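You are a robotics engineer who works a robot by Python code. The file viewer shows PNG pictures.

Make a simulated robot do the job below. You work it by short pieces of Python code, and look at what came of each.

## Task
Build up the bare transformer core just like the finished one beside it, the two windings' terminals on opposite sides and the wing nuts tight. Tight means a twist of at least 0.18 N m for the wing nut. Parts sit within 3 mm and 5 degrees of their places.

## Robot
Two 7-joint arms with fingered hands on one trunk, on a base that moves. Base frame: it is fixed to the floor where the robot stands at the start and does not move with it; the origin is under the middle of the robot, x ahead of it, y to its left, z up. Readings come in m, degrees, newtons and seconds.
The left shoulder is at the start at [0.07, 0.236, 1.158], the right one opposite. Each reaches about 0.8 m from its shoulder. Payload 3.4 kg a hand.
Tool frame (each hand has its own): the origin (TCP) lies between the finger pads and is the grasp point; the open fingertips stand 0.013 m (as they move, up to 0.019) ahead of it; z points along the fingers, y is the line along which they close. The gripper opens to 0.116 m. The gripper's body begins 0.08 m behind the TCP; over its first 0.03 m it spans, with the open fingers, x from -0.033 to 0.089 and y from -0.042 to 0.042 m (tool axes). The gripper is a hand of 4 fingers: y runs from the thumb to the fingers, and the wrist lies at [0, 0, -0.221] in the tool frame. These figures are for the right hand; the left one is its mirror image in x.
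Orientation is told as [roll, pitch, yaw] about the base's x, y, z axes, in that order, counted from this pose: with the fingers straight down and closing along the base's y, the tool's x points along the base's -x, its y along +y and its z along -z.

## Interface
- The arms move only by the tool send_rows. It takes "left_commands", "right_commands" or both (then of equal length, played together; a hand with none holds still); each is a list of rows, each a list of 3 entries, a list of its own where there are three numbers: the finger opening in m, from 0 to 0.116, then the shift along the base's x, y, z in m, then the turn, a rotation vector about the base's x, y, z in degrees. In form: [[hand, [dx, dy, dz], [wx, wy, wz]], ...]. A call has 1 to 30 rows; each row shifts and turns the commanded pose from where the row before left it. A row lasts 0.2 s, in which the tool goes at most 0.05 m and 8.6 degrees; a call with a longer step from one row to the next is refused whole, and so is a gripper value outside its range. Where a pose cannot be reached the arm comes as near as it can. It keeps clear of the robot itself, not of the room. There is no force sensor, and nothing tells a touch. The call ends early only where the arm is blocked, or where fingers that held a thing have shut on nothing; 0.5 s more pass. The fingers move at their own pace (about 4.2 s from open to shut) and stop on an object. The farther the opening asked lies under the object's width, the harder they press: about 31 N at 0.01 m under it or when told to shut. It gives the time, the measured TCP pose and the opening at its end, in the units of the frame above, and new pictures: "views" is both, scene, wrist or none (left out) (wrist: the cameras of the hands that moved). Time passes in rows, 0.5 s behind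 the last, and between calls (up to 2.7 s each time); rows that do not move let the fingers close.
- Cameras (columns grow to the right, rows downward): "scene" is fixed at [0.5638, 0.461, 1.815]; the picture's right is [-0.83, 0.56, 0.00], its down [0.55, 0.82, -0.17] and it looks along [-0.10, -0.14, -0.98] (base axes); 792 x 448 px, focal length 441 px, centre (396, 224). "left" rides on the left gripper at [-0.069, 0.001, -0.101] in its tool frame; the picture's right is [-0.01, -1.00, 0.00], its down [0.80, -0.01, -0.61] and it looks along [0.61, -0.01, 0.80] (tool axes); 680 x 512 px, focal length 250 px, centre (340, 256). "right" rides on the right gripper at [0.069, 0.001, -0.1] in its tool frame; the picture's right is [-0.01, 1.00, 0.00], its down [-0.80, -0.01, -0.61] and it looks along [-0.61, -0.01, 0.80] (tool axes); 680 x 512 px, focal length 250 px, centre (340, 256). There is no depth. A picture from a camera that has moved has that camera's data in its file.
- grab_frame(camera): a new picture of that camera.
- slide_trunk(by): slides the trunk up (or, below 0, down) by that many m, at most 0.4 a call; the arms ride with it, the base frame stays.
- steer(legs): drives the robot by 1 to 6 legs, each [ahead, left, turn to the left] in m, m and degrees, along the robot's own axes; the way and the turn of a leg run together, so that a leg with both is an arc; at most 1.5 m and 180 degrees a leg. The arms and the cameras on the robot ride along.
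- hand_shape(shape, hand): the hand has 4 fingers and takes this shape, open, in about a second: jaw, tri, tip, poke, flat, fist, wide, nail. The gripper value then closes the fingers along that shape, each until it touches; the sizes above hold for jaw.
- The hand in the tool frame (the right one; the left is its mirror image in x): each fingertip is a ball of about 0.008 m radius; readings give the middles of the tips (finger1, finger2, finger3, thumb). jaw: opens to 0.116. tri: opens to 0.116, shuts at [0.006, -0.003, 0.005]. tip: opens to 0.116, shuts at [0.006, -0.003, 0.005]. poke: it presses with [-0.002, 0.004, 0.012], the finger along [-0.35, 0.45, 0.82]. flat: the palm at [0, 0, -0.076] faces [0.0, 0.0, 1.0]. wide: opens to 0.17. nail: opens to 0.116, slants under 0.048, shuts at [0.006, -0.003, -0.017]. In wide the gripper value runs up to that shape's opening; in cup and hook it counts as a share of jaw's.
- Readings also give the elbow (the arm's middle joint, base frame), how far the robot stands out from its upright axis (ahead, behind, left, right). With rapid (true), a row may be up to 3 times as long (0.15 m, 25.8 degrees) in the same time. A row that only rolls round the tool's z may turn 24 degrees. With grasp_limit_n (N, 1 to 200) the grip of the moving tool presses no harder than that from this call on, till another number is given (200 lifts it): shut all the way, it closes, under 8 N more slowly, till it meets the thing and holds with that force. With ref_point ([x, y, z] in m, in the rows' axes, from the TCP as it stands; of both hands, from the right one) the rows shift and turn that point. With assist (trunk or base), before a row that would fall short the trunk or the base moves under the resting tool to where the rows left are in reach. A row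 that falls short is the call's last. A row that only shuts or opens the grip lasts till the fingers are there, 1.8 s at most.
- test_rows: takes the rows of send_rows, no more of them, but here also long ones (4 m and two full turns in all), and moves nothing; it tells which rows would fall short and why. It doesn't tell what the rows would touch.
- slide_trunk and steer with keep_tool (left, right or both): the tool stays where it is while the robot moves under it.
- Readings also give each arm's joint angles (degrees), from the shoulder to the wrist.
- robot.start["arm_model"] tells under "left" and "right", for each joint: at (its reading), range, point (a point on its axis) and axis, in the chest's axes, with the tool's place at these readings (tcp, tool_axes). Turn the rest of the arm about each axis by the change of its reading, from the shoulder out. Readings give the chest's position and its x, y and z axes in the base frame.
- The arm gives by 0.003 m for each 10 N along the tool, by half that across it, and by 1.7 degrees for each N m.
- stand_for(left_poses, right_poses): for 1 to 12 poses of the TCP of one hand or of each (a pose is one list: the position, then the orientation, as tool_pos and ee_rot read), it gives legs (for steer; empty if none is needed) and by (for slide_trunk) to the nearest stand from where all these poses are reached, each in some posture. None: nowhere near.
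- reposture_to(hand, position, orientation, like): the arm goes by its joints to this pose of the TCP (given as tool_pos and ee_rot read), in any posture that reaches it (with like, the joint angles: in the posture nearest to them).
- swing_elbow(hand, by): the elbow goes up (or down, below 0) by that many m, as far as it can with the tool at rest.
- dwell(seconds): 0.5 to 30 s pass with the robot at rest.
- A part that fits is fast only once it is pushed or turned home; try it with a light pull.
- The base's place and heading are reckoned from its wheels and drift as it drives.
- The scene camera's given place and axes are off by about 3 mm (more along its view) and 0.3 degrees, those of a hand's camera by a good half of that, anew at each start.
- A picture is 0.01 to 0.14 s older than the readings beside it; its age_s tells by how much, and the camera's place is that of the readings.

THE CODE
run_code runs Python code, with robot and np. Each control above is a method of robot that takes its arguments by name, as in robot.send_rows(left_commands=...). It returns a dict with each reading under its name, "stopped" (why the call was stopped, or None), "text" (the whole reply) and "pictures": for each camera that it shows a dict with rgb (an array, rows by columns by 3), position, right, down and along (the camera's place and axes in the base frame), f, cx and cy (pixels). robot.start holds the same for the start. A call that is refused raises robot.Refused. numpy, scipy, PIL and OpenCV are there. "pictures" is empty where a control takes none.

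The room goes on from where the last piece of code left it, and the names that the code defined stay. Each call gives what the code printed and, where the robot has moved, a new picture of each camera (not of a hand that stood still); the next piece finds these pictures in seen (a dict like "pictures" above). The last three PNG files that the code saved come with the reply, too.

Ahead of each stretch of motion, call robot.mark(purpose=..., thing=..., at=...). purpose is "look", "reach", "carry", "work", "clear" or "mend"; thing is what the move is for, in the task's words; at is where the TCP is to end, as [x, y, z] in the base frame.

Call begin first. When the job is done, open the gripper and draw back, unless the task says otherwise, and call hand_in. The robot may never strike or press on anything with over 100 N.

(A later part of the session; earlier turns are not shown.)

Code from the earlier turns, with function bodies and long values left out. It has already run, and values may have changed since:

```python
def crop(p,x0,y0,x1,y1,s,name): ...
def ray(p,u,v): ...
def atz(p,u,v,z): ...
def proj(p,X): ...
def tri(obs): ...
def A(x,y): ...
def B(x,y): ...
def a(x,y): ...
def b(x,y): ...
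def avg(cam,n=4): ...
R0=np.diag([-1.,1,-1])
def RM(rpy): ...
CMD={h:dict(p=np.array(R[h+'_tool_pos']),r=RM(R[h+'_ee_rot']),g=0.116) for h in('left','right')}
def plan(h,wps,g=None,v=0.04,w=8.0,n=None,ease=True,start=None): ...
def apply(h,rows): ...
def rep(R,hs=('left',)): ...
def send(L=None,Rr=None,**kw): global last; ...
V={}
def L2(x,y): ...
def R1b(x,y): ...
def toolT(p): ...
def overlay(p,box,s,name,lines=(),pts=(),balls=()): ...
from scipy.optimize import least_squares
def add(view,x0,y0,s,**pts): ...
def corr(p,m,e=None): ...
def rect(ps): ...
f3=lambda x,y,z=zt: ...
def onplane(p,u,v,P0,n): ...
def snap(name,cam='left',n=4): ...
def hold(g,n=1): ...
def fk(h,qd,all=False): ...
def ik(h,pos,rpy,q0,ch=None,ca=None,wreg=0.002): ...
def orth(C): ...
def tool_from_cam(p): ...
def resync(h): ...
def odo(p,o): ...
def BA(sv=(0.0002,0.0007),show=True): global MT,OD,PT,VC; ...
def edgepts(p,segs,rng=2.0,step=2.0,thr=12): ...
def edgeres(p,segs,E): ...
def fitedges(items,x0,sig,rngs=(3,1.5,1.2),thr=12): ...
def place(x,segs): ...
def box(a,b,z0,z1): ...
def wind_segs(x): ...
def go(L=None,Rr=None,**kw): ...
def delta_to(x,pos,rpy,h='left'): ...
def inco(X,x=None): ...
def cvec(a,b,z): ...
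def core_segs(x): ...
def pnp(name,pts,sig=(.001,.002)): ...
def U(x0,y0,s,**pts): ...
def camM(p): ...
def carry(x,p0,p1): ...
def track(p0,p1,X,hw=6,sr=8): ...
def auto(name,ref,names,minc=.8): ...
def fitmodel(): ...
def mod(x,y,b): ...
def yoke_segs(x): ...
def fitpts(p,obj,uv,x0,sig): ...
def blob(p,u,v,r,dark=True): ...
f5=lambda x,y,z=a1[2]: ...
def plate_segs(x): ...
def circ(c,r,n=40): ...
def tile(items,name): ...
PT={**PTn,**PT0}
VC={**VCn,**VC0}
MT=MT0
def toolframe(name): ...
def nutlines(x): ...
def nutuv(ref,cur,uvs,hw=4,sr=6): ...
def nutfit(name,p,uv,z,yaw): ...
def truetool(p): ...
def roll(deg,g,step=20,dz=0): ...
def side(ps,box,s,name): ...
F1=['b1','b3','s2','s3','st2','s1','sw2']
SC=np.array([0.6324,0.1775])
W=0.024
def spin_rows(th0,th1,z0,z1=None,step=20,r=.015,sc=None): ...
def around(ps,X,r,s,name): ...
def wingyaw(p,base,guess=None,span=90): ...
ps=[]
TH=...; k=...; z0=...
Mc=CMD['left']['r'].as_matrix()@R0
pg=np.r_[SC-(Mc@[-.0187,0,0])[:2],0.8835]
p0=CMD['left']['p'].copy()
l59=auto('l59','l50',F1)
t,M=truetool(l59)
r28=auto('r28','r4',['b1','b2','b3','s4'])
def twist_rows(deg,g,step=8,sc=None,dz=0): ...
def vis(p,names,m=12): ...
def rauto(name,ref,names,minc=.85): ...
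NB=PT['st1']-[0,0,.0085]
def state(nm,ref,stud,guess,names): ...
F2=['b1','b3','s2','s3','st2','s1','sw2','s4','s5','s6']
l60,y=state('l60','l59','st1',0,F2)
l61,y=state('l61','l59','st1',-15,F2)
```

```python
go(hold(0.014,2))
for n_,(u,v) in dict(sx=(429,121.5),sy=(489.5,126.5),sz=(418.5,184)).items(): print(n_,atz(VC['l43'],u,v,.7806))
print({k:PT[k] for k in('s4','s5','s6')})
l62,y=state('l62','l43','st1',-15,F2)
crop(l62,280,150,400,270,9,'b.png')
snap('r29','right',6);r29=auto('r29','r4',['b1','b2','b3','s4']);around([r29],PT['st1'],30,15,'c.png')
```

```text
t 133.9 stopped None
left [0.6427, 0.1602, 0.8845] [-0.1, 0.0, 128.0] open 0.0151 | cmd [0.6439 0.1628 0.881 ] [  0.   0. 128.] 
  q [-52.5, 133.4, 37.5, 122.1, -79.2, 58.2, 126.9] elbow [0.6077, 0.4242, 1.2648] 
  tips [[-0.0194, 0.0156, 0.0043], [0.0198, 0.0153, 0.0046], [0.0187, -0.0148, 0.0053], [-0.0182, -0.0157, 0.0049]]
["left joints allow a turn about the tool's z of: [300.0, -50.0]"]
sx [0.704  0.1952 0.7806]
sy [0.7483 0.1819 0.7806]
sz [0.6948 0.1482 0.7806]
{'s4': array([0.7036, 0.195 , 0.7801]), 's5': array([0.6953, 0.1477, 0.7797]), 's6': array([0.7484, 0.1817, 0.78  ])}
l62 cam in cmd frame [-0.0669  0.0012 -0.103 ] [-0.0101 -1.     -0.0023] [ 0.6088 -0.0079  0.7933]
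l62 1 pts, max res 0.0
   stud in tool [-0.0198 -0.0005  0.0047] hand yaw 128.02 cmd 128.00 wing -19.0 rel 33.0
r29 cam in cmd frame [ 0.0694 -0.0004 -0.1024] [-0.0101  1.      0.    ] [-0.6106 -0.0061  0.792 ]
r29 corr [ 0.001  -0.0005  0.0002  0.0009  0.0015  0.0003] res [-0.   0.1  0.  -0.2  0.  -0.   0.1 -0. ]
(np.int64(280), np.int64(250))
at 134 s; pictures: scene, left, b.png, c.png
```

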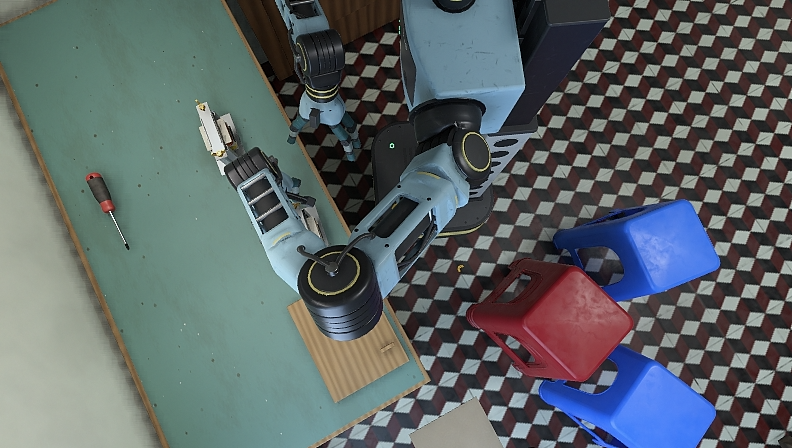

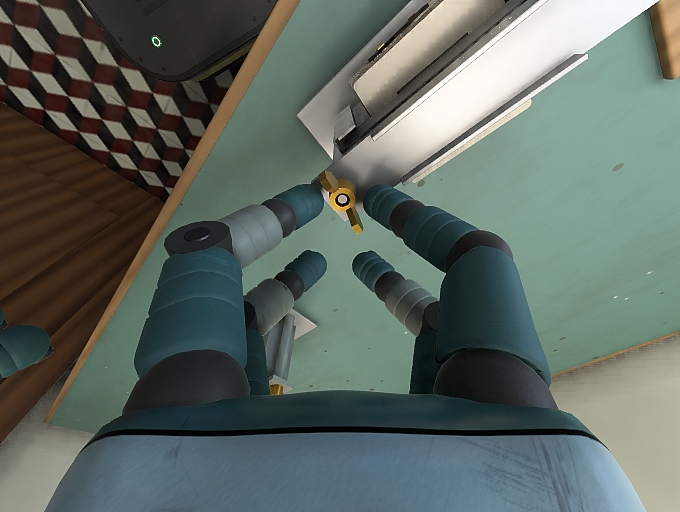

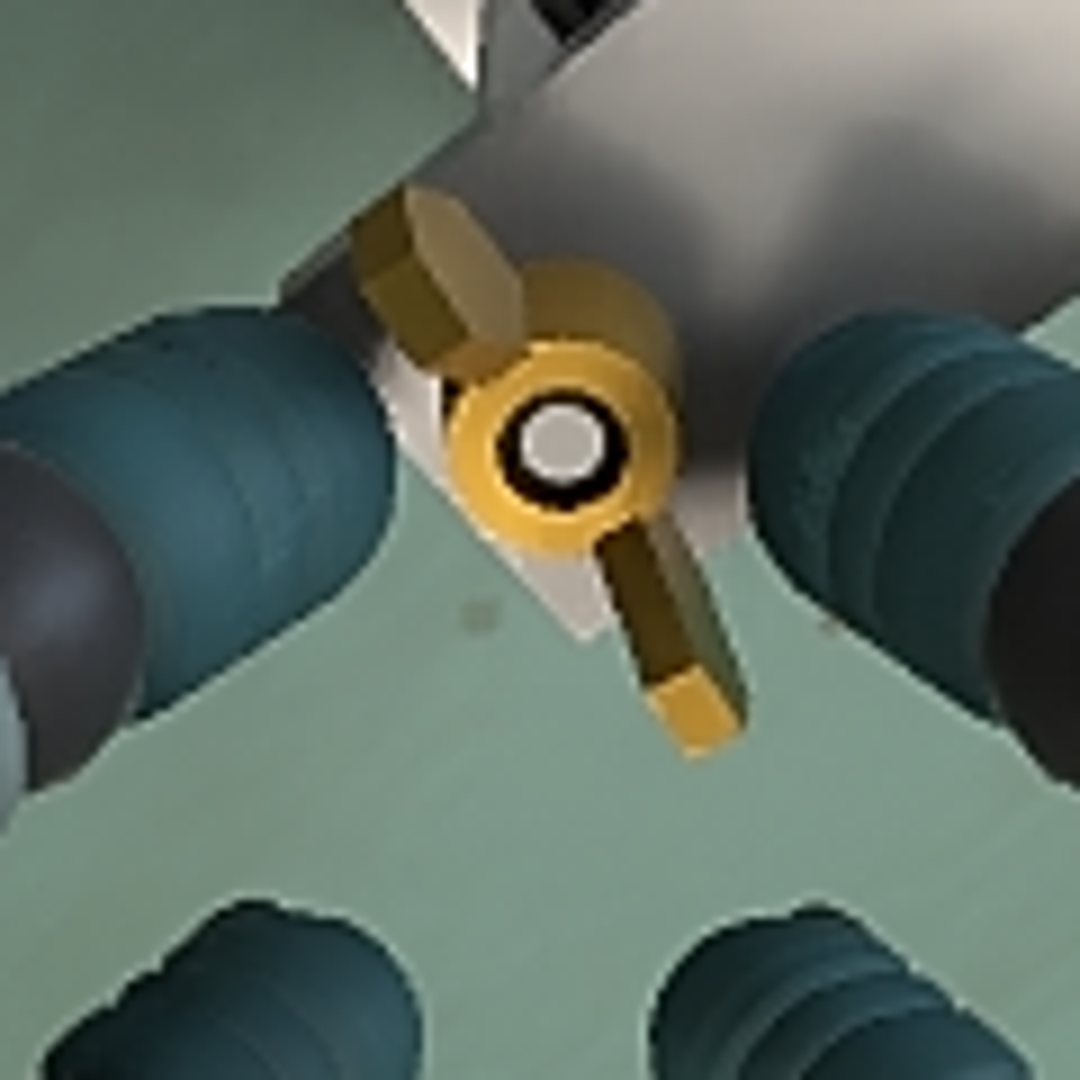

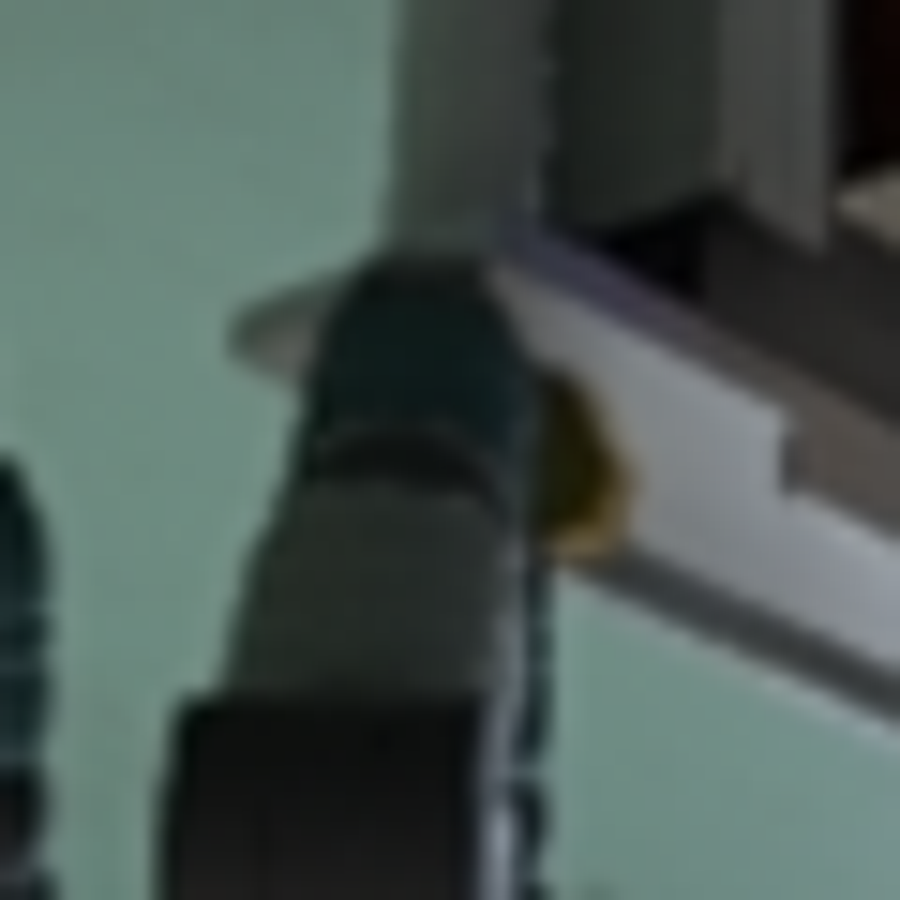

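```python
def state(nm,stud,guess):
    p=snap(nm);t,r=tool_from_cam(V[nm]);hy=r.as_euler('xyz',degrees=True)[2];y=wingyaw(p,PT[stud]-[0,0,.0085],guess,60)
    print('   stud in tool',(r.as_matrix()@R0).T@(PT[stud]-t),'hand yaw %.2f cmd %.2f'%(hy,CMD['left']['r'].as_euler('xyz',degrees=True)[2]),'wing',y,'rel %.1f'%((y-hy+45)%180-45));return p,y
def coremoved(ref='r28'):
    p=avg('right',3);a=VC[ref];q=dict(a);q['rgb']=p['rgb'];print('   core px shift',{n:np.round(track(a,q,PT[n])[0]-proj(a,PT[n]),1).tolist() for n in('b1','b2','b3','s4')})
Mc=CMD['left']['r'].as_matrix()@R0
go([[.010,(Mc@[-.0007,0,.0008]).tolist(),[0,0,0]]]+hold(.010,1),grasp_limit_n=30)
SC=(CMD['left']['p']+Mc@[-.0187,0,0])[:2]
l63,y=state('l63','st1',-19)
go(twist_rows(-32,0.010))
l64,y=state('l64','st1',-30);coremoved()
side([l63,l64],(295,150,385,250),7,'b.png')
```

```text
t 134.9 stopped None
left [0.6448, 0.1616, 0.8847] [-0.1, 0.0, 128.0] open 0.01 | cmd [0.6435 0.1633 0.8802] [  0.   0. 128.] 
  q [-52.3, 133.2, 37.4, 122.2, -79.3, 58.2, 126.8] elbow [0.606, 0.4245, 1.2624] 
  tips [[-0.0188, 0.0092, 0.0028], [0.0194, 0.0059, 0.0017], [0.0186, -0.0061, 0.0013], [-0.0177, -0.0115, 0.0042]]
["left joints allow a turn about the tool's z of: [300.0, -50.0]"]
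l63 cam in cmd frame [-0.0681  0.0007 -0.104 ] [-0.0097 -1.     -0.0025] [ 0.6083 -0.0079  0.7937]
   stud in tool [-0.0191  0.0006  0.0051] hand yaw 128.01 cmd 128.00 wing -19.0 rel 33.0
t 136.4 stopped None
left [0.6337, 0.1582, 0.8834] [0.1, -0.2, 95.7] open 0.0103 | cmd [0.6339 0.1595 0.8802] [ 0.  0. 96.] 
  q [-53.7, 133.0, 39.3, 123.3, -80.2, 59.2, 96.7] elbow [0.6075, 0.4217, 1.259] 
  tips [[-0.0189, 0.0125, 0.0042], [0.0189, 0.0086, 0.0029], [0.0187, -0.0093, 0.0025], [-0.0191, -0.0123, 0.0042]]
["left joints allow a turn about the tool's z of: [270.0, -80.0]"]
l64 cam in cmd frame [-0.0674 -0.0008 -0.1039] [-0.0038 -1.      0.0017] [ 0.6042 -0.0009  0.7968]
   stud in tool [-0.0191  0.0012  0.0047] hand yaw 95.68 cmd 96.00 wing -33.0 rel 51.3
   core px shift {'b1': [-0.0, 0.0], 'b2': [-0.1, -0.1], 'b3': [-0.0, -0.0], 's4': [0.0, -0.0]}
at 136 s; pictures: scene, left, b.png
```

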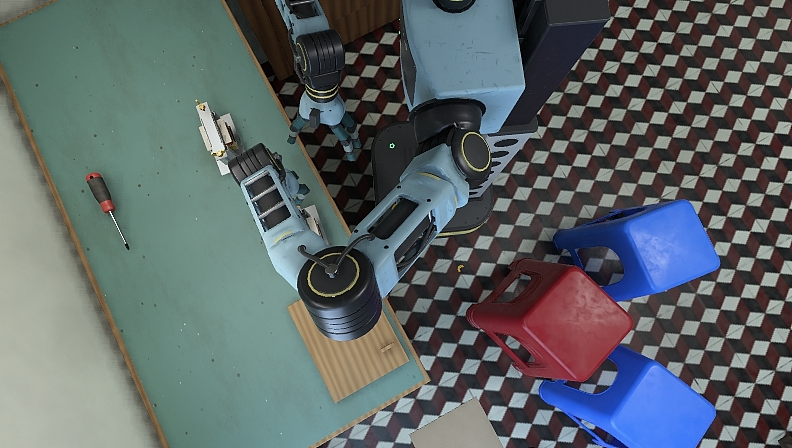

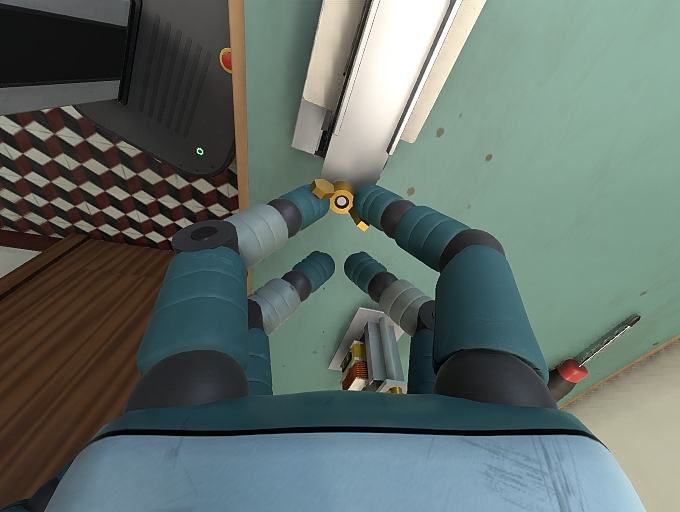

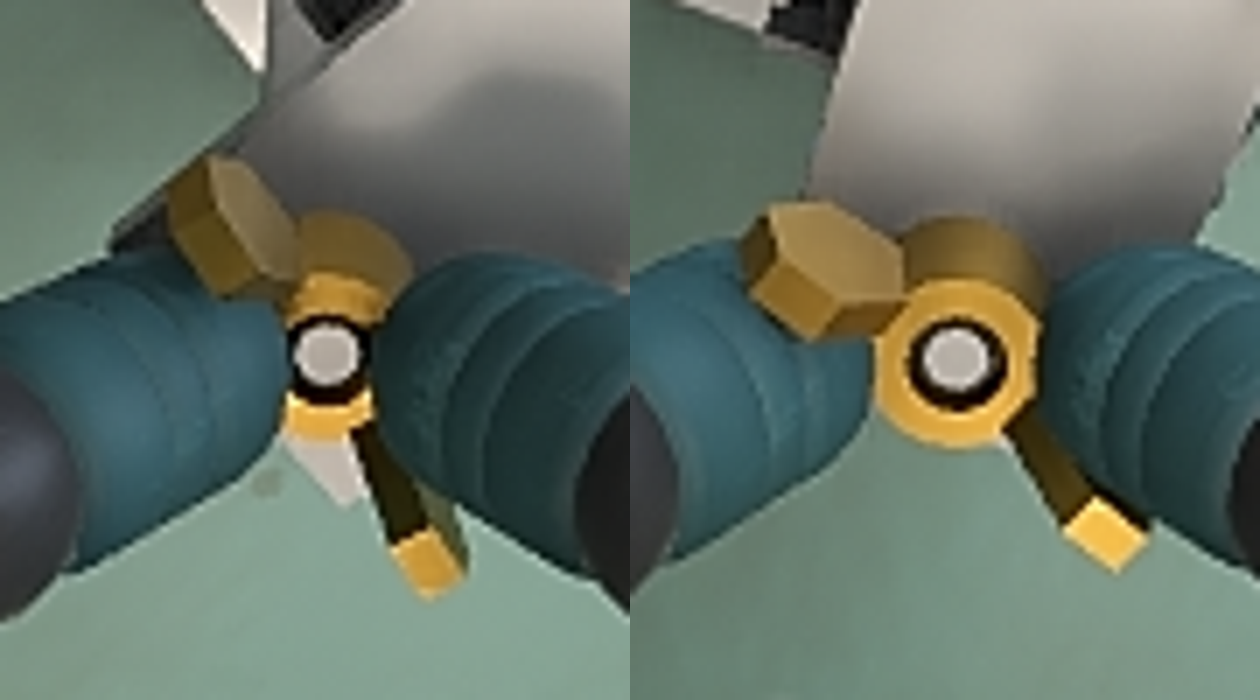

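```python
k=65;ps=[];yp=-33
for i in range(6):
    go(twist_rows(-16,0.010))
    p,y=state('l%d'%k,'st1',yp-10);k+=1;ps.append(p);coremoved()
    adv=yp-y;yp=y
    if adv<13: break
side([l64]+ps[-1:],(295,150,385,250),7,'b.png')
```

```text
t 137.4 stopped None
left [0.6281, 0.158, 0.8838] [0.1, 0.0, 79.8] open 0.0101 | cmd [0.6287 0.1596 0.8802] [ 0.  0. 80.] 
  q [-54.7, 132.3, 40.5, 124.3, -81.6, 59.8, 82.1] elbow [0.6103, 0.4251, 1.254] 
  tips [[-0.0191, 0.0123, 0.0038], [0.0188, 0.0106, 0.0043], [0.0189, -0.0093, 0.0036], [-0.019, -0.0129, 0.0058]]
["left joints allow a turn about the tool's z of: [250.0, -90.0]"]
l65 cam in cmd frame [-0.0678  0.0005 -0.1039] [-0.007 -1.     0.001] [ 0.6068 -0.0035  0.7948]
   stud in tool [-0.0191  0.      0.0049] hand yaw 79.86 cmd 80.00 wing -48.0 rel 52.1
   core px shift {'b1': [0.0, -0.1], 'b2': [-0.1, -0.1], 'b3': [-0.0, 0.0], 's4': [-0.0, 0.0]}
t 138.5 stopped None
left [0.6244, 0.1612, 0.883] [0.1, 0.1, 63.9] open 0.0103 | cmd [0.6238 0.1612 0.8802] [ 0.  0. 64.] 
  q [-54.5, 131.8, 40.4, 125.5, -82.2, 60.0, 67.1] elbow [0.6048, 0.4228, 1.2557] 
  tips [[-0.0191, 0.0123, 0.0038], [0.0188, 0.0106, 0.0043], [0.0192, -0.0113, 0.0039], [-0.019, -0.0129, 0.0058]]
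["left joints allow a turn about the tool's z of: [240.0, -110.0]"]
l66 cam in cmd frame [-0.0685 -0.0016 -0.1032] [-0.0062 -1.      0.0027] [ 0.6065 -0.0015  0.795 ]
   stud in tool [-0.0184  0.0018  0.0042] hand yaw 63.81 cmd 64.00 wing -61.0 rel 55.2
   core px shift {'b1': [0.0, 0.0], 'b2': [-0.0, -0.0], 'b3': [-0.0, -0.0], 's4': [-0.0, -0.0]}
t 139.5 stopped None
left [0.6211, 0.1633, 0.8839] [-0.1, 0.2, 47.8] open 0.0116 | cmd [0.6195 0.1642 0.8802] [ 0.  0. 48.] 
  q [-54.7, 130.4, 41.0, 126.9, -83.4, 60.7, 51.9] elbow [0.6069, 0.4317, 1.2496] 
  tips [[-0.0191, 0.0123, 0.0038], [0.0188, 0.0106, 0.0043], [0.0192, -0.0113, 0.0039], [-0.0184, -0.0134, 0.0033]]
["left joints allow a turn about the tool's z of: [220.0, -120.0]"]
l67 cam in cmd frame [-0.0699 -0.0019 -0.1029] [-0.0064 -0.9999 -0.0006] [ 0.6091 -0.0044  0.793 ]
   stud in tool [-0.0174  0.0024  0.004 ] hand yaw 47.83 cmd 48.00 wing -84.0 rel 48.2
   core px shift {'b1': [-0.2, 0.0], 'b2': [-0.2, -0.0], 'b3': [0.0, -0.1], 's4': [-0.0, -0.0]}
t 140.6 stopped None
left [0.6172, 0.1667, 0.8839] [0.0, 0.3, 32.3] open 0.0113 | cmd [0.6161 0.1681 0.8802] [ 0.  0. 32.] 
  q [-52.6, 130.7, 38.6, 127.9, -82.8, 59.3, 36.2] elbow [0.6033, 0.4328, 1.2569] 
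  tips [[-0.0191, 0.0123, 0.0038], [0.0191, 0.0089, 0.003], [0.0192, -0.0092, 0.0034], [-0.0184, -0.0134, 0.0033]]
["left joints allow a turn about the tool's z of: [200.0, -140.0]"]
l68 cam in cmd frame [-0.0687 -0.0003 -0.1023] [-0.0133 -0.9999 -0.0026] [ 0.6109 -0.0101  0.7917]
   stud in tool [-0.0189  0.0012  0.0035] hand yaw 32.22 cmd 32.00 wing -97.0 rel 50.8
   core px shift {'b1': [-0.1, -0.0], 'b2': [-0.1, -0.0], 'b3': [0.0, -0.1], 's4': [0.0, -0.0]}
t 141.6 stopped None
left [0.6143, 0.1714, 0.8834] [-0.1, 0.1, 16.2] open 0.0095 | cmd [0.614  0.1729 0.8802] [ 0.  0. 16.] 
  q [-51.9, 129.5, 38.1, 129.1, -83.6, 59.7, 20.4] elbow [0.6002, 0.4403, 1.2561] 
  tips [[-0.0194, 0.0134, 0.005], [0.0186, 0.0094, 0.0034], [0.0189, -0.0086, 0.004], [-0.0184, -0.0134, 0.0033]]
["left joints allow a turn about the tool's z of: [190.0, -150.0]"]
l69 cam in cmd frame [-0.0702 -0.001  -0.1038] [-0.0104 -0.9999 -0.0035] [ 0.6069 -0.0091  0.7947]
   stud in tool [-0.0169  0.0018  0.0048] hand yaw 16.05 cmd 16.00 wing -116.0 rel 47.9
   core px shift {'b1': [-0.1, -0.0], 'b2': [-0.1, -0.1], 'b3': [-0.0, -0.0], 's4': [0.0, -0.0]}
t 142.7 stopped None
left [0.6137, 0.1764, 0.8829] [-0.3, 0.1, 0.2] open 0.0108 | cmd [0.6133 0.1781 0.8802] [ 0.  0. -0.] 
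  q [-51.4, 128.2, 37.3, 130.0, -84.3, 59.9, 4.2] elbow [0.6023, 0.4481, 1.2556] 
  tips [[-0.0194, 0.0134, 0.005], [0.0187, 0.012, 0.003], [0.0188, -0.0111, 0.0045], [-0.0184, -0.0134, 0.0033]]
["left joints allow a turn about the tool's z of: [170.0, -170.0]"]
l70 cam in cmd frame [-0.0687 -0.0005 -0.1028] [-0.0133 -0.9999 -0.0039] [ 0.6083 -0.0112  0.7937]
   stud in tool [-0.0186  0.0014  0.0039] hand yaw 0.22 cmd -0.00 wing -131.0 rel 48.8
   core px shift {'b1': [-0.2, 0.1], 'b2': [0.0, -0.0], 'b3': [0.1, -0.0], 's4': [0.0, 0.0]}
at 143 s; pictures: scene, left, b.png
```

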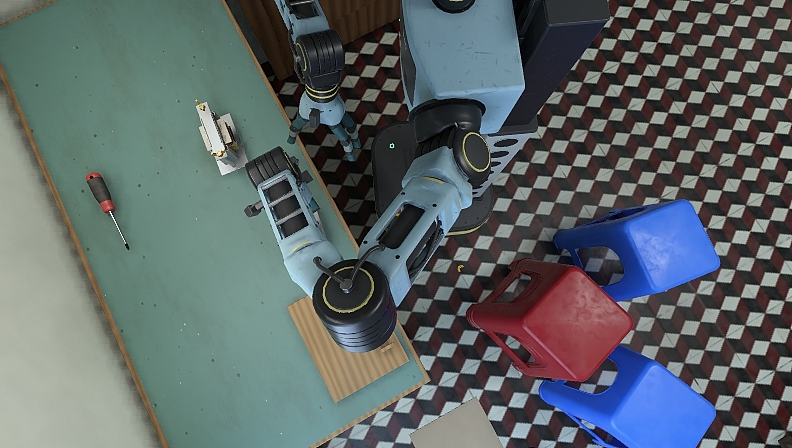

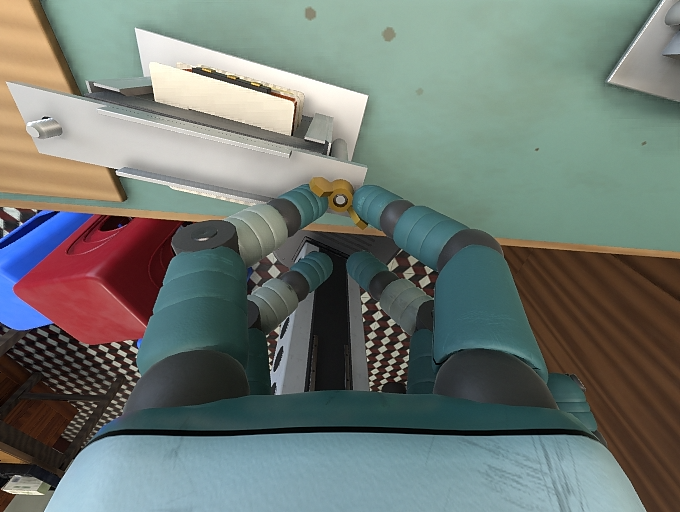

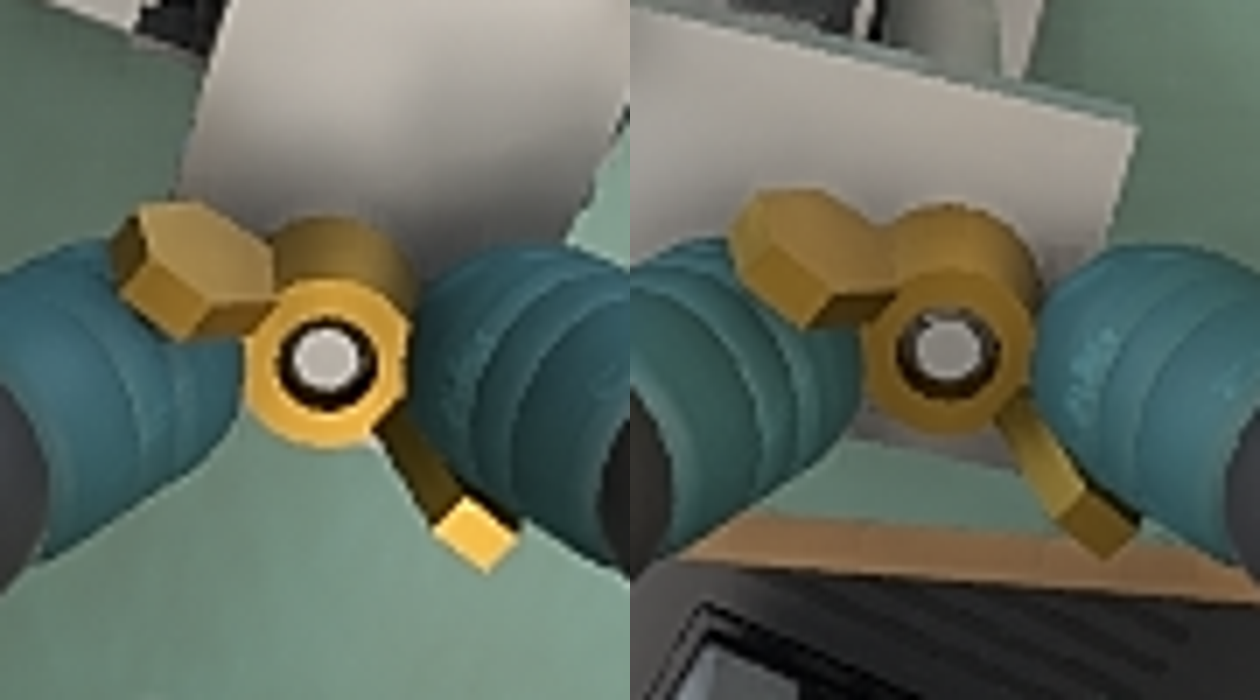

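```python
for i in range(3):
    go(twist_rows(-16,0.010))
    p,y=state('l%d'%k,'st1',yp-10);k+=1;ps.append(p);coremoved()
    adv=yp-y;yp=y
    if adv<12: break
side(ps[-2:],(295,150,385,250),7,'b.png')
tile([(V['l59'],18,368,18),(V['r2'],72,250,16)],'a.png')
snap('r30','right',6);r30=auto('r30','r4',['b1','b2','b3','s4']);around([r30],PT['st1'],30,15,'c.png')
```

```text
t 143.6 stopped None
left [0.6151, 0.1814, 0.8839] [-0.1, 0.1, -16.1] open 0.0095 | cmd [0.614  0.1832 0.8802] [  0.   0. -16.] 
  q [-50.9, 127.2, 36.7, 130.3, -84.7, 60.4, -12.7] elbow [0.5998, 0.4477, 1.2516] 
  tips [[-0.0192, 0.0129, 0.0036], [0.0187, 0.0089, 0.0044], [0.0191, -0.0092, 0.0038], [-0.0187, -0.0131, 0.0038]]
["left joints allow a turn about the tool's z of: [160.0, -190.0]"]
l71 cam in cmd frame [-0.0696  0.0001 -0.1015] [-0.0072 -1.     -0.0014] [ 0.6084 -0.0055  0.7935]
   stud in tool [-0.0179  0.0003  0.0026] hand yaw -16.13 cmd -16.00 wing -150.0 rel 46.1
   core px shift {'b1': [-0.1, 0.1], 'b2': [0.2, 0.0], 'b3': [0.1, 0.0], 's4': [0.1, 0.1]}
t 144.7 stopped None
left [0.6157, 0.1868, 0.8828] [-0.3, 0.1, -32.0] open 0.0091 | cmd [0.6161 0.188  0.8802] [  0.   0. -32.] 
  q [-51.2, 125.0, 36.9, 130.4, -85.3, 61.6, -29.8] elbow [0.5963, 0.4552, 1.2479] 
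  tips [[-0.0184, 0.0126, 0.005], [0.0191, 0.0118, 0.004], [0.0191, -0.0101, 0.0041], [-0.0181, -0.0141, 0.0051]]
["left joints allow a turn about the tool's z of: [140.0, -210.0]"]
l72 cam in cmd frame [-0.0709  0.0011 -0.1032] [-0.0102 -0.9999 -0.0052] [ 0.609  -0.0104  0.7931]
   stud in tool [-0.0167 -0.0001  0.0043] hand yaw -31.96 cmd -32.00 wing -163.0 rel 49.0
   core px shift {'b1': [-0.2, 0.3], 'b2': [0.1, -0.1], 'b3': [0.2, 0.0], 's4': [0.1, 0.0]}
t 145.5 stopped None
left [0.6197, 0.1911, 0.8837] [-0.4, 0.0, -48.0] open 0.009 | cmd [0.6195 0.1919 0.8802] [  0.   0. -48.] 
  q [-50.7, 123.9, 36.3, 130.2, -85.3, 61.9, -47.1] elbow [0.5935, 0.4604, 1.2455] 
  tips [[-0.0184, 0.0126, 0.005], [0.0191, 0.0118, 0.004], [0.0191, -0.0101, 0.0041], [-0.0188, -0.0127, 0.0057]]
["left joints allow a turn about the tool's z of: [120.0, -220.0]"]
l73 cam in cmd frame [-0.07    0.0016 -0.1023] [-0.0073 -0.9999 -0.0074] [ 0.6088 -0.0103  0.7933]
   stud in tool [-0.0177 -0.0005  0.0034] hand yaw -48.13 cmd -48.00 wing -176.0 rel 52.1
   core px shift {'b1': [-0.3, 0.0], 'b2': [0.1, -0.0], 'b3': [0.0, 0.0], 's4': [0.0, 0.0]}
r30 cam in cmd frame [ 0.0697 -0.0005 -0.1012] [-0.0099  0.9999 -0.001 ] [-0.6092 -0.0052  0.7929]
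r30 corr [ 0.0011  0.0004  0.0003 -0.0002  0.0008  0.0005] res [ 0.2  0.2 -0.  -0.1 -0.  -0.1 -0.1 -0. ]
(np.int64(280), np.int64(251))
at 146 s; pictures: scene, left, b.png, a.png, c.png
```

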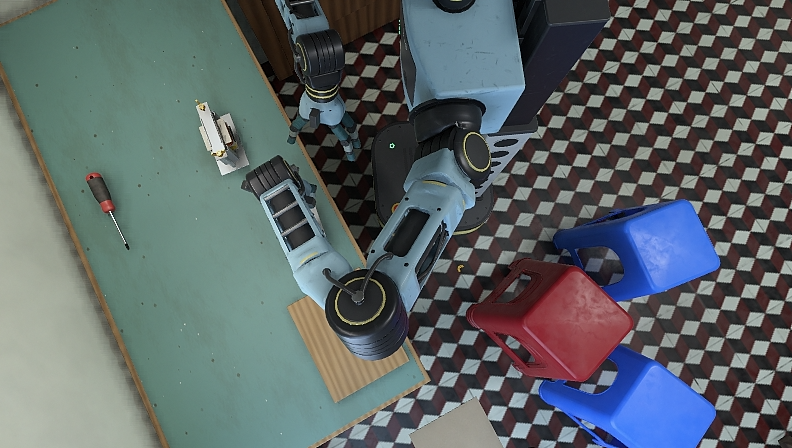

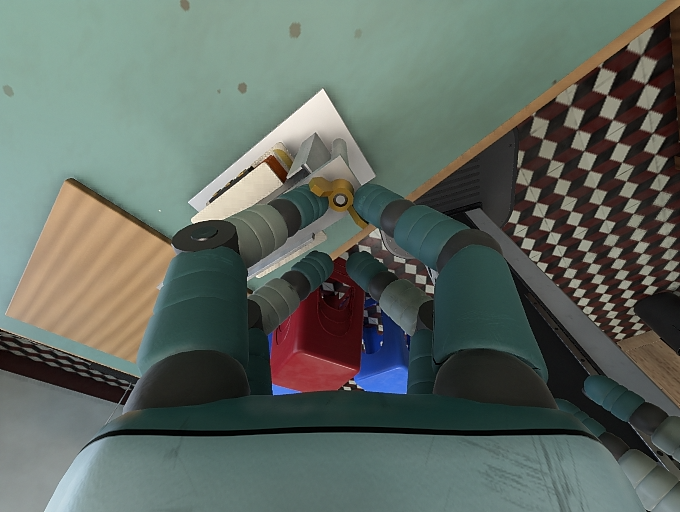

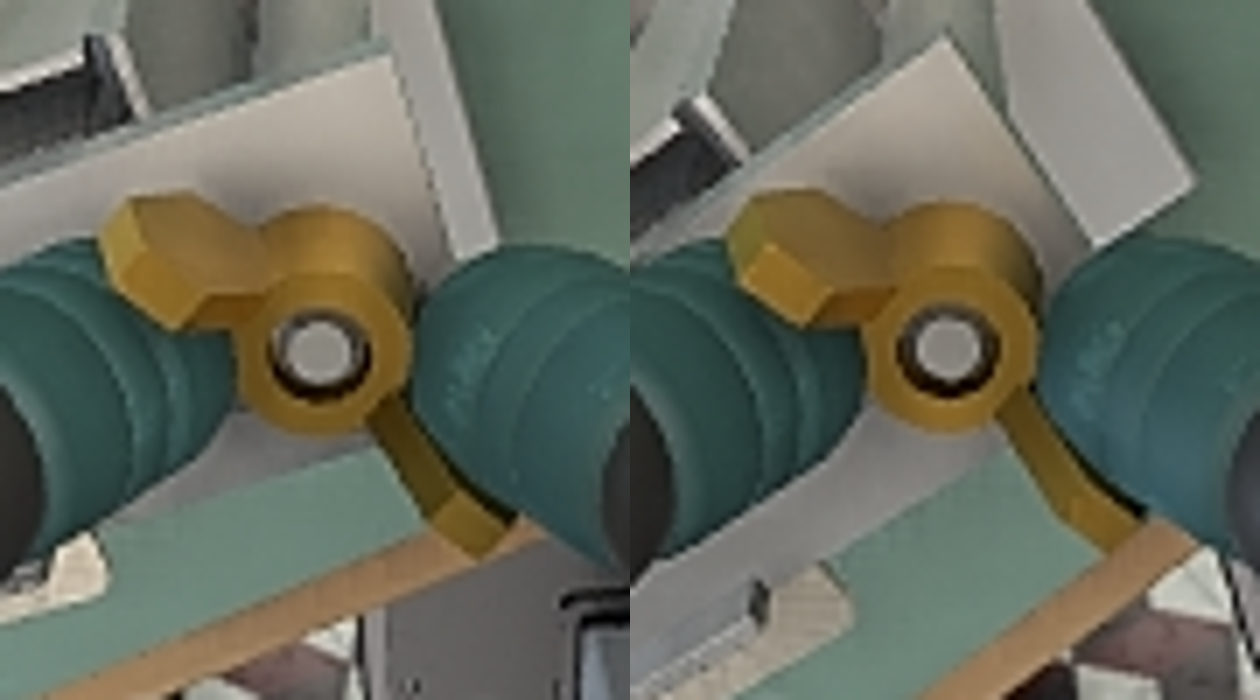

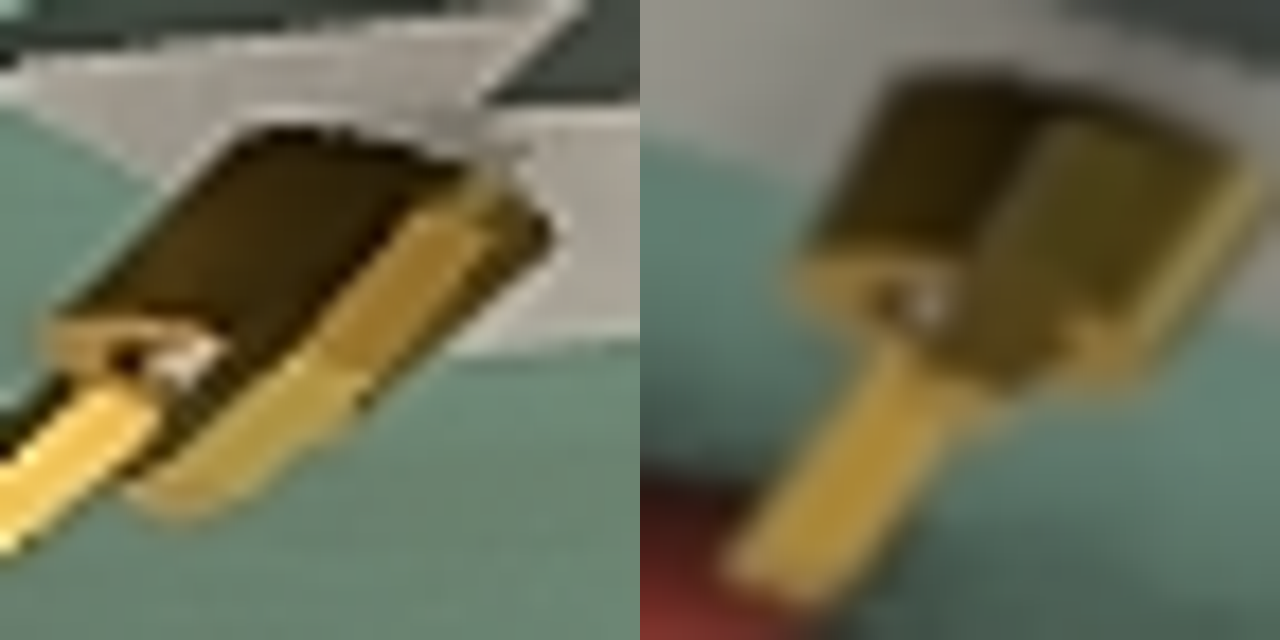

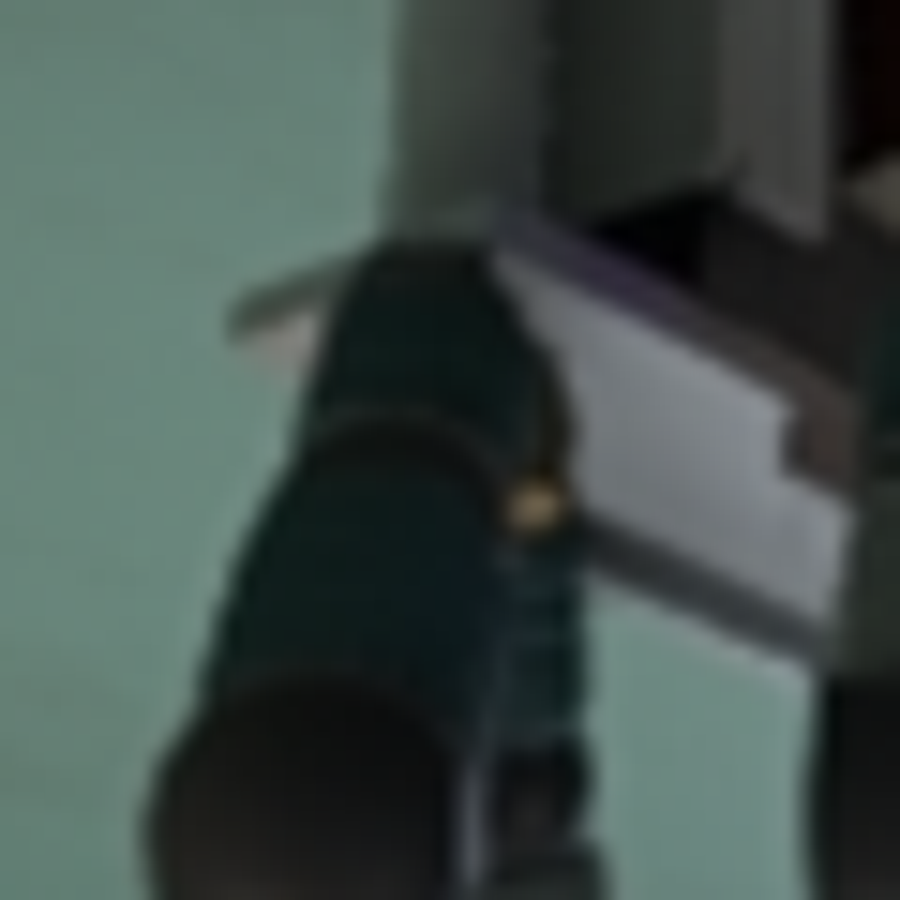

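```python
SCa=SC.copy();r_=RM([0,0,-42]);M2=r_.as_matrix()@R0;p0=CMD['left']['p'].copy()
SC=(p0+CMD['left']['r'].as_matrix()@R0@[-.0195,0,0])[:2];pg=np.r_[SC-(M2@[.019,0,0])[:2],p0[2]]
go(plan('left',[(p0+[0,0,.012],[0,0,-45]),(p0+[.002,-.002,.024],r_),(pg+[-.002,.002,.024],r_),(pg+[0,0,.014],r_),(pg,r_)],g=.016,v=[.006,.008,.014,.006,.004]))
p,y=state('l%d'%k,'st1',yp);k+=1;coremoved()
crop(p,290,205,390,315,9,'b.png')
```

```text
t 148.6 stopped None
left [0.6474, 0.1644, 0.8827] [-0.4, 0.2, -42.2] open 0.0171 | cmd [0.6466 0.1647 0.8802] [  0.   0. -42.] 
  q [-55.1, 130.4, 40.3, 121.5, -80.8, 60.7, -44.4] elbow [0.6072, 0.4318, 1.2496] 
  tips [[-0.019, 0.0158, 0.0044], [0.0189, 0.0161, 0.004], [0.0196, -0.0158, 0.004], [-0.0189, -0.0151, 0.0042]]
["left joints allow a turn about the tool's z of: [130.0, -220.0]"]
l74 cam in cmd frame [-0.0697  0.0011 -0.1036] [-0.0053 -1.     -0.0071] [ 0.609  -0.0089  0.7932]
   stud in tool [ 0.0206 -0.0002  0.0048] hand yaw -42.24 cmd -42.00 wing -177.0 rel 45.2
   core px shift {'b1': [-0.3, -0.2], 'b2': [0.0, 0.0], 'b3': [0.0, 0.0], 's4': [0.0, 0.0]}
at 149 s; pictures: scene, left, b.png
```

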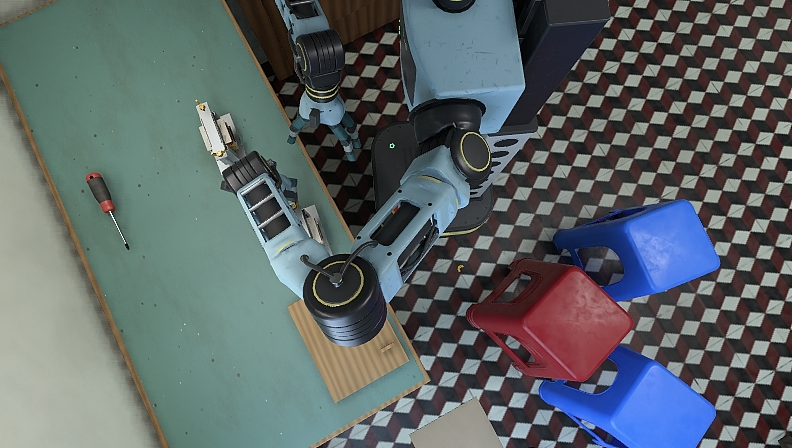

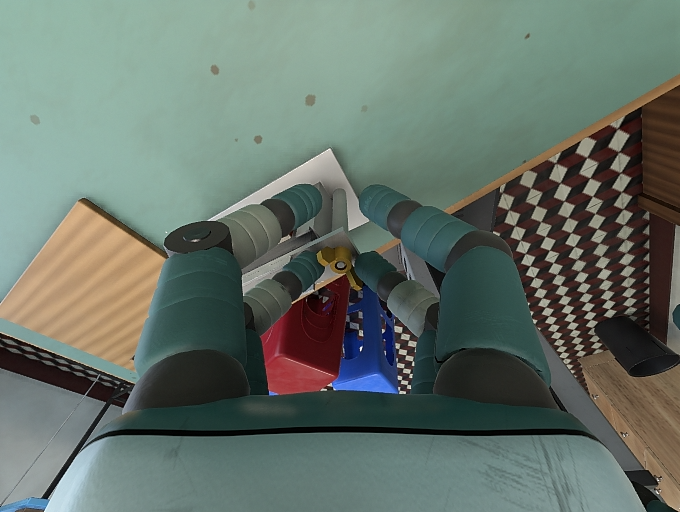

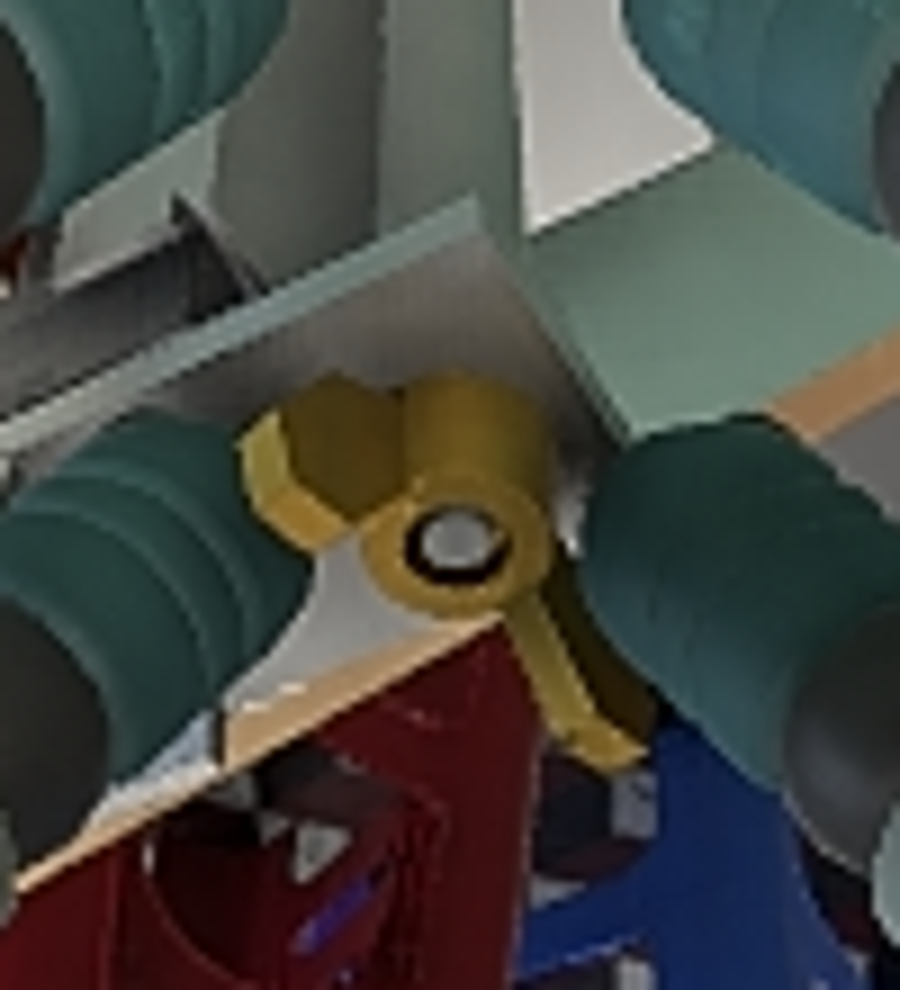

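```python
go(hold(.010,2)+twist_rows(-22,0.010))
p,y=state('l%d'%k,'st1',yp-10);k+=1;ps=[p];adv=yp-y;yp=y;coremoved()
if adv>=12:
  for i in range(6):
    go(twist_rows(-16,0.010))
    p,y=state('l%d'%k,'st1',yp-10);k+=1;ps.append(p)
    adv=yp-y;yp=y
    if adv<12 or (y-CMD['left']['r'].as_euler('xyz',degrees=True)[2])%180>57: break
side(ps[-2:],(295,215,385,315),7,'b.png')
```

```text
t 150.4 stopped None
left [0.6416, 0.1591, 0.8823] [-0.4, -0.1, -63.9] open 0.0097 | cmd [0.6408 0.1604 0.8802] [  0.   0. -64.] 
  q [-55.6, 131.2, 41.2, 122.2, -81.1, 60.7, -64.3] elbow [0.6112, 0.4304, 1.2516] 
  tips [[-0.0196, 0.0134, 0.0032], [0.0189, 0.014, 0.0054], [0.0197, -0.0143, 0.0051], [-0.0182, -0.0117, 0.0052]]
["left joints allow a turn about the tool's z of: [100.0, -240.0]"]
l75 cam in cmd frame [-0.0689  0.0014 -0.1032] [-0.0119 -0.9999 -0.0063] [ 0.6062 -0.0122  0.7952]
   stud in tool [ 0.0199 -0.0003  0.0041] hand yaw -63.86 cmd -64.00 wing -190.0 rel 53.9
   core px shift {'b1': [-0.0, -0.0], 'b2': [-0.1, -0.1], 'b3': [-0.0, -0.0], 's4': [-0.0, -0.0]}
t 151.5 stopped None
left [0.636, 0.1577, 0.8837] [-0.3, 0.2, -80.1] open 0.0104 | cmd [0.6358 0.1587 0.8802] [  0.   0. -80.] 
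  q [-54.4, 132.7, 40.1, 122.9, -80.4, 59.8, -79.4] elbow [0.609, 0.4217, 1.254] 
  tips [[-0.0196, 0.0134, 0.0032], [0.0189, 0.014, 0.0054], [0.0187, -0.0124, 0.0052], [-0.0182, -0.0117, 0.0052]]
["left joints allow a turn about the tool's z of: [90.0, -250.0]"]
l76 cam in cmd frame [-0.0693  0.002  -0.1023] [-0.0085 -1.     -0.0033] [ 0.6106 -0.0078  0.7919]
   stud in tool [ 0.0197 -0.0016  0.0036] hand yaw -80.06 cmd -80.00 wing -206.0 rel 54.1
t 152.5 stopped None
left [0.6324, 0.1582, 0.8836] [-0.3, 0.1, -96.1] open 0.0096 | cmd [0.6305 0.1586 0.8802] [  0.   0. -96.] 
  q [-54.5, 132.3, 40.4, 123.8, -80.8, 60.0, -94.7] elbow [0.6073, 0.4263, 1.252] 
  tips [[-0.0196, 0.0134, 0.0032], [0.0192, 0.0134, 0.0049], [0.0196, -0.0141, 0.0049], [-0.0182, -0.0117, 0.0052]]
["left joints allow a turn about the tool's z of: [70.0, -270.0]"]
l77 cam in cmd frame [-0.0694  0.0029 -0.1045] [-0.0082 -1.     -0.0073] [ 0.6089 -0.0107  0.7931]
   stud in tool [ 0.0198 -0.0021  0.0057] hand yaw -96.08 cmd -96.00 wing -227.0 rel 49.1
t 153.4 stopped None
left [0.626, 0.1593, 0.8823] [-0.1, -0.1, -112.0] open 0.01 | cmd [0.6254 0.1598 0.8802] [   0.    0. -112.] 
  q [-54.4, 131.7, 40.4, 125.2, -81.9, 59.9, -109.4] elbow [0.6075, 0.4264, 1.2514] 
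  tips [[-0.0196, 0.0134, 0.0032], [0.0185, 0.013, 0.0039], [0.019, -0.0128, 0.0047], [-0.0182, -0.0117, 0.0052]]
["left joints allow a turn about the tool's z of: [60.0, -280.0]"]
l78 cam in cmd frame [-0.0685  0.002  -0.1036] [-0.0076 -1.     -0.0022] [ 0.6038 -0.0063  0.7972]
   stud in tool [ 0.0194 -0.0019  0.0042] hand yaw -112.11 cmd -112.00 wing -241.0 rel 51.1
t 154.3 stopped None
left [0.6211, 0.1618, 0.8829] [-0.3, -0.3, -128.1] open 0.0095 | cmd [0.6208 0.1625 0.8802] [   0.    0. -128.] 
  q [-54.2, 131.0, 40.4, 126.3, -82.3, 60.2, -124.8] elbow [0.6065, 0.4295, 1.2523] 
  tips [[-0.0196, 0.0134, 0.0032], [0.0192, 0.013, 0.0059], [0.019, -0.0128, 0.0047], [-0.0182, -0.0117, 0.0052]]
["left joints allow a turn about the tool's z of: [40.0, -300.0]"]
l79 cam in cmd frame [-0.0685  0.0023 -0.1032] [-0.0067 -1.     -0.0041] [ 0.6025 -0.0073  0.798 ]
   stud in tool [ 0.0194 -0.002   0.0036] hand yaw -128.16 cmd -128.00 wing -256.0 rel 52.2
t 155.3 stopped None
left [0.6174, 0.1662, 0.8829] [-0.2, 0.0, -144.2] open 0.0096 | cmd [0.6171 0.1663 0.8802] [   0.    0. -144.] 
  q [-52.3, 131.7, 38.2, 127.5, -82.2, 59.0, -140.2] elbow [0.6039, 0.427, 1.2594] 
  tips [[-0.0196, 0.0134, 0.0032], [0.0192, 0.013, 0.0059], [0.019, -0.0128, 0.0047], [-0.0182, -0.0117, 0.0052]]
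["left joints allow a turn about the tool's z of: [30.0, -310.0]"]
l80 cam in cmd frame [-0.0671  0.0029 -0.1026] [-0.006 -1.    -0.004] [ 0.6062 -0.0067  0.7953]
   stud in tool [ 0.0173 -0.0026  0.0035] hand yaw -144.21 cmd -144.00 wing -271.0 rel 53.2
t 156.3 stopped None
left [0.6153, 0.1695, 0.8836] [-0.1, -0.2, -160.2] open 0.01 | cmd [0.6147 0.171  0.8802] [   0.    0. -160.] 
  q [-51.9, 130.3, 37.8, 128.5, -82.9, 59.4, -156.3] elbow [0.6019, 0.4383, 1.2554] 
  tips [[-0.0196, 0.0134, 0.0032], [0.0181, 0.0139, 0.0047], [0.019, -0.0128, 0.0047], [-0.0182, -0.0117, 0.0052]]
["left joints allow a turn about the tool's z of: [10.0, -330.0]"]
l81 cam in cmd frame [-0.067   0.0012 -0.1029] [-0.0057 -1.     -0.0017] [ 0.6035 -0.0048  0.7974]
   stud in tool [ 0.0174 -0.0011  0.0035] hand yaw -160.22 cmd -160.00 wing -289.0 rel 51.2
at 156 s; pictures: scene, left, b.png
```

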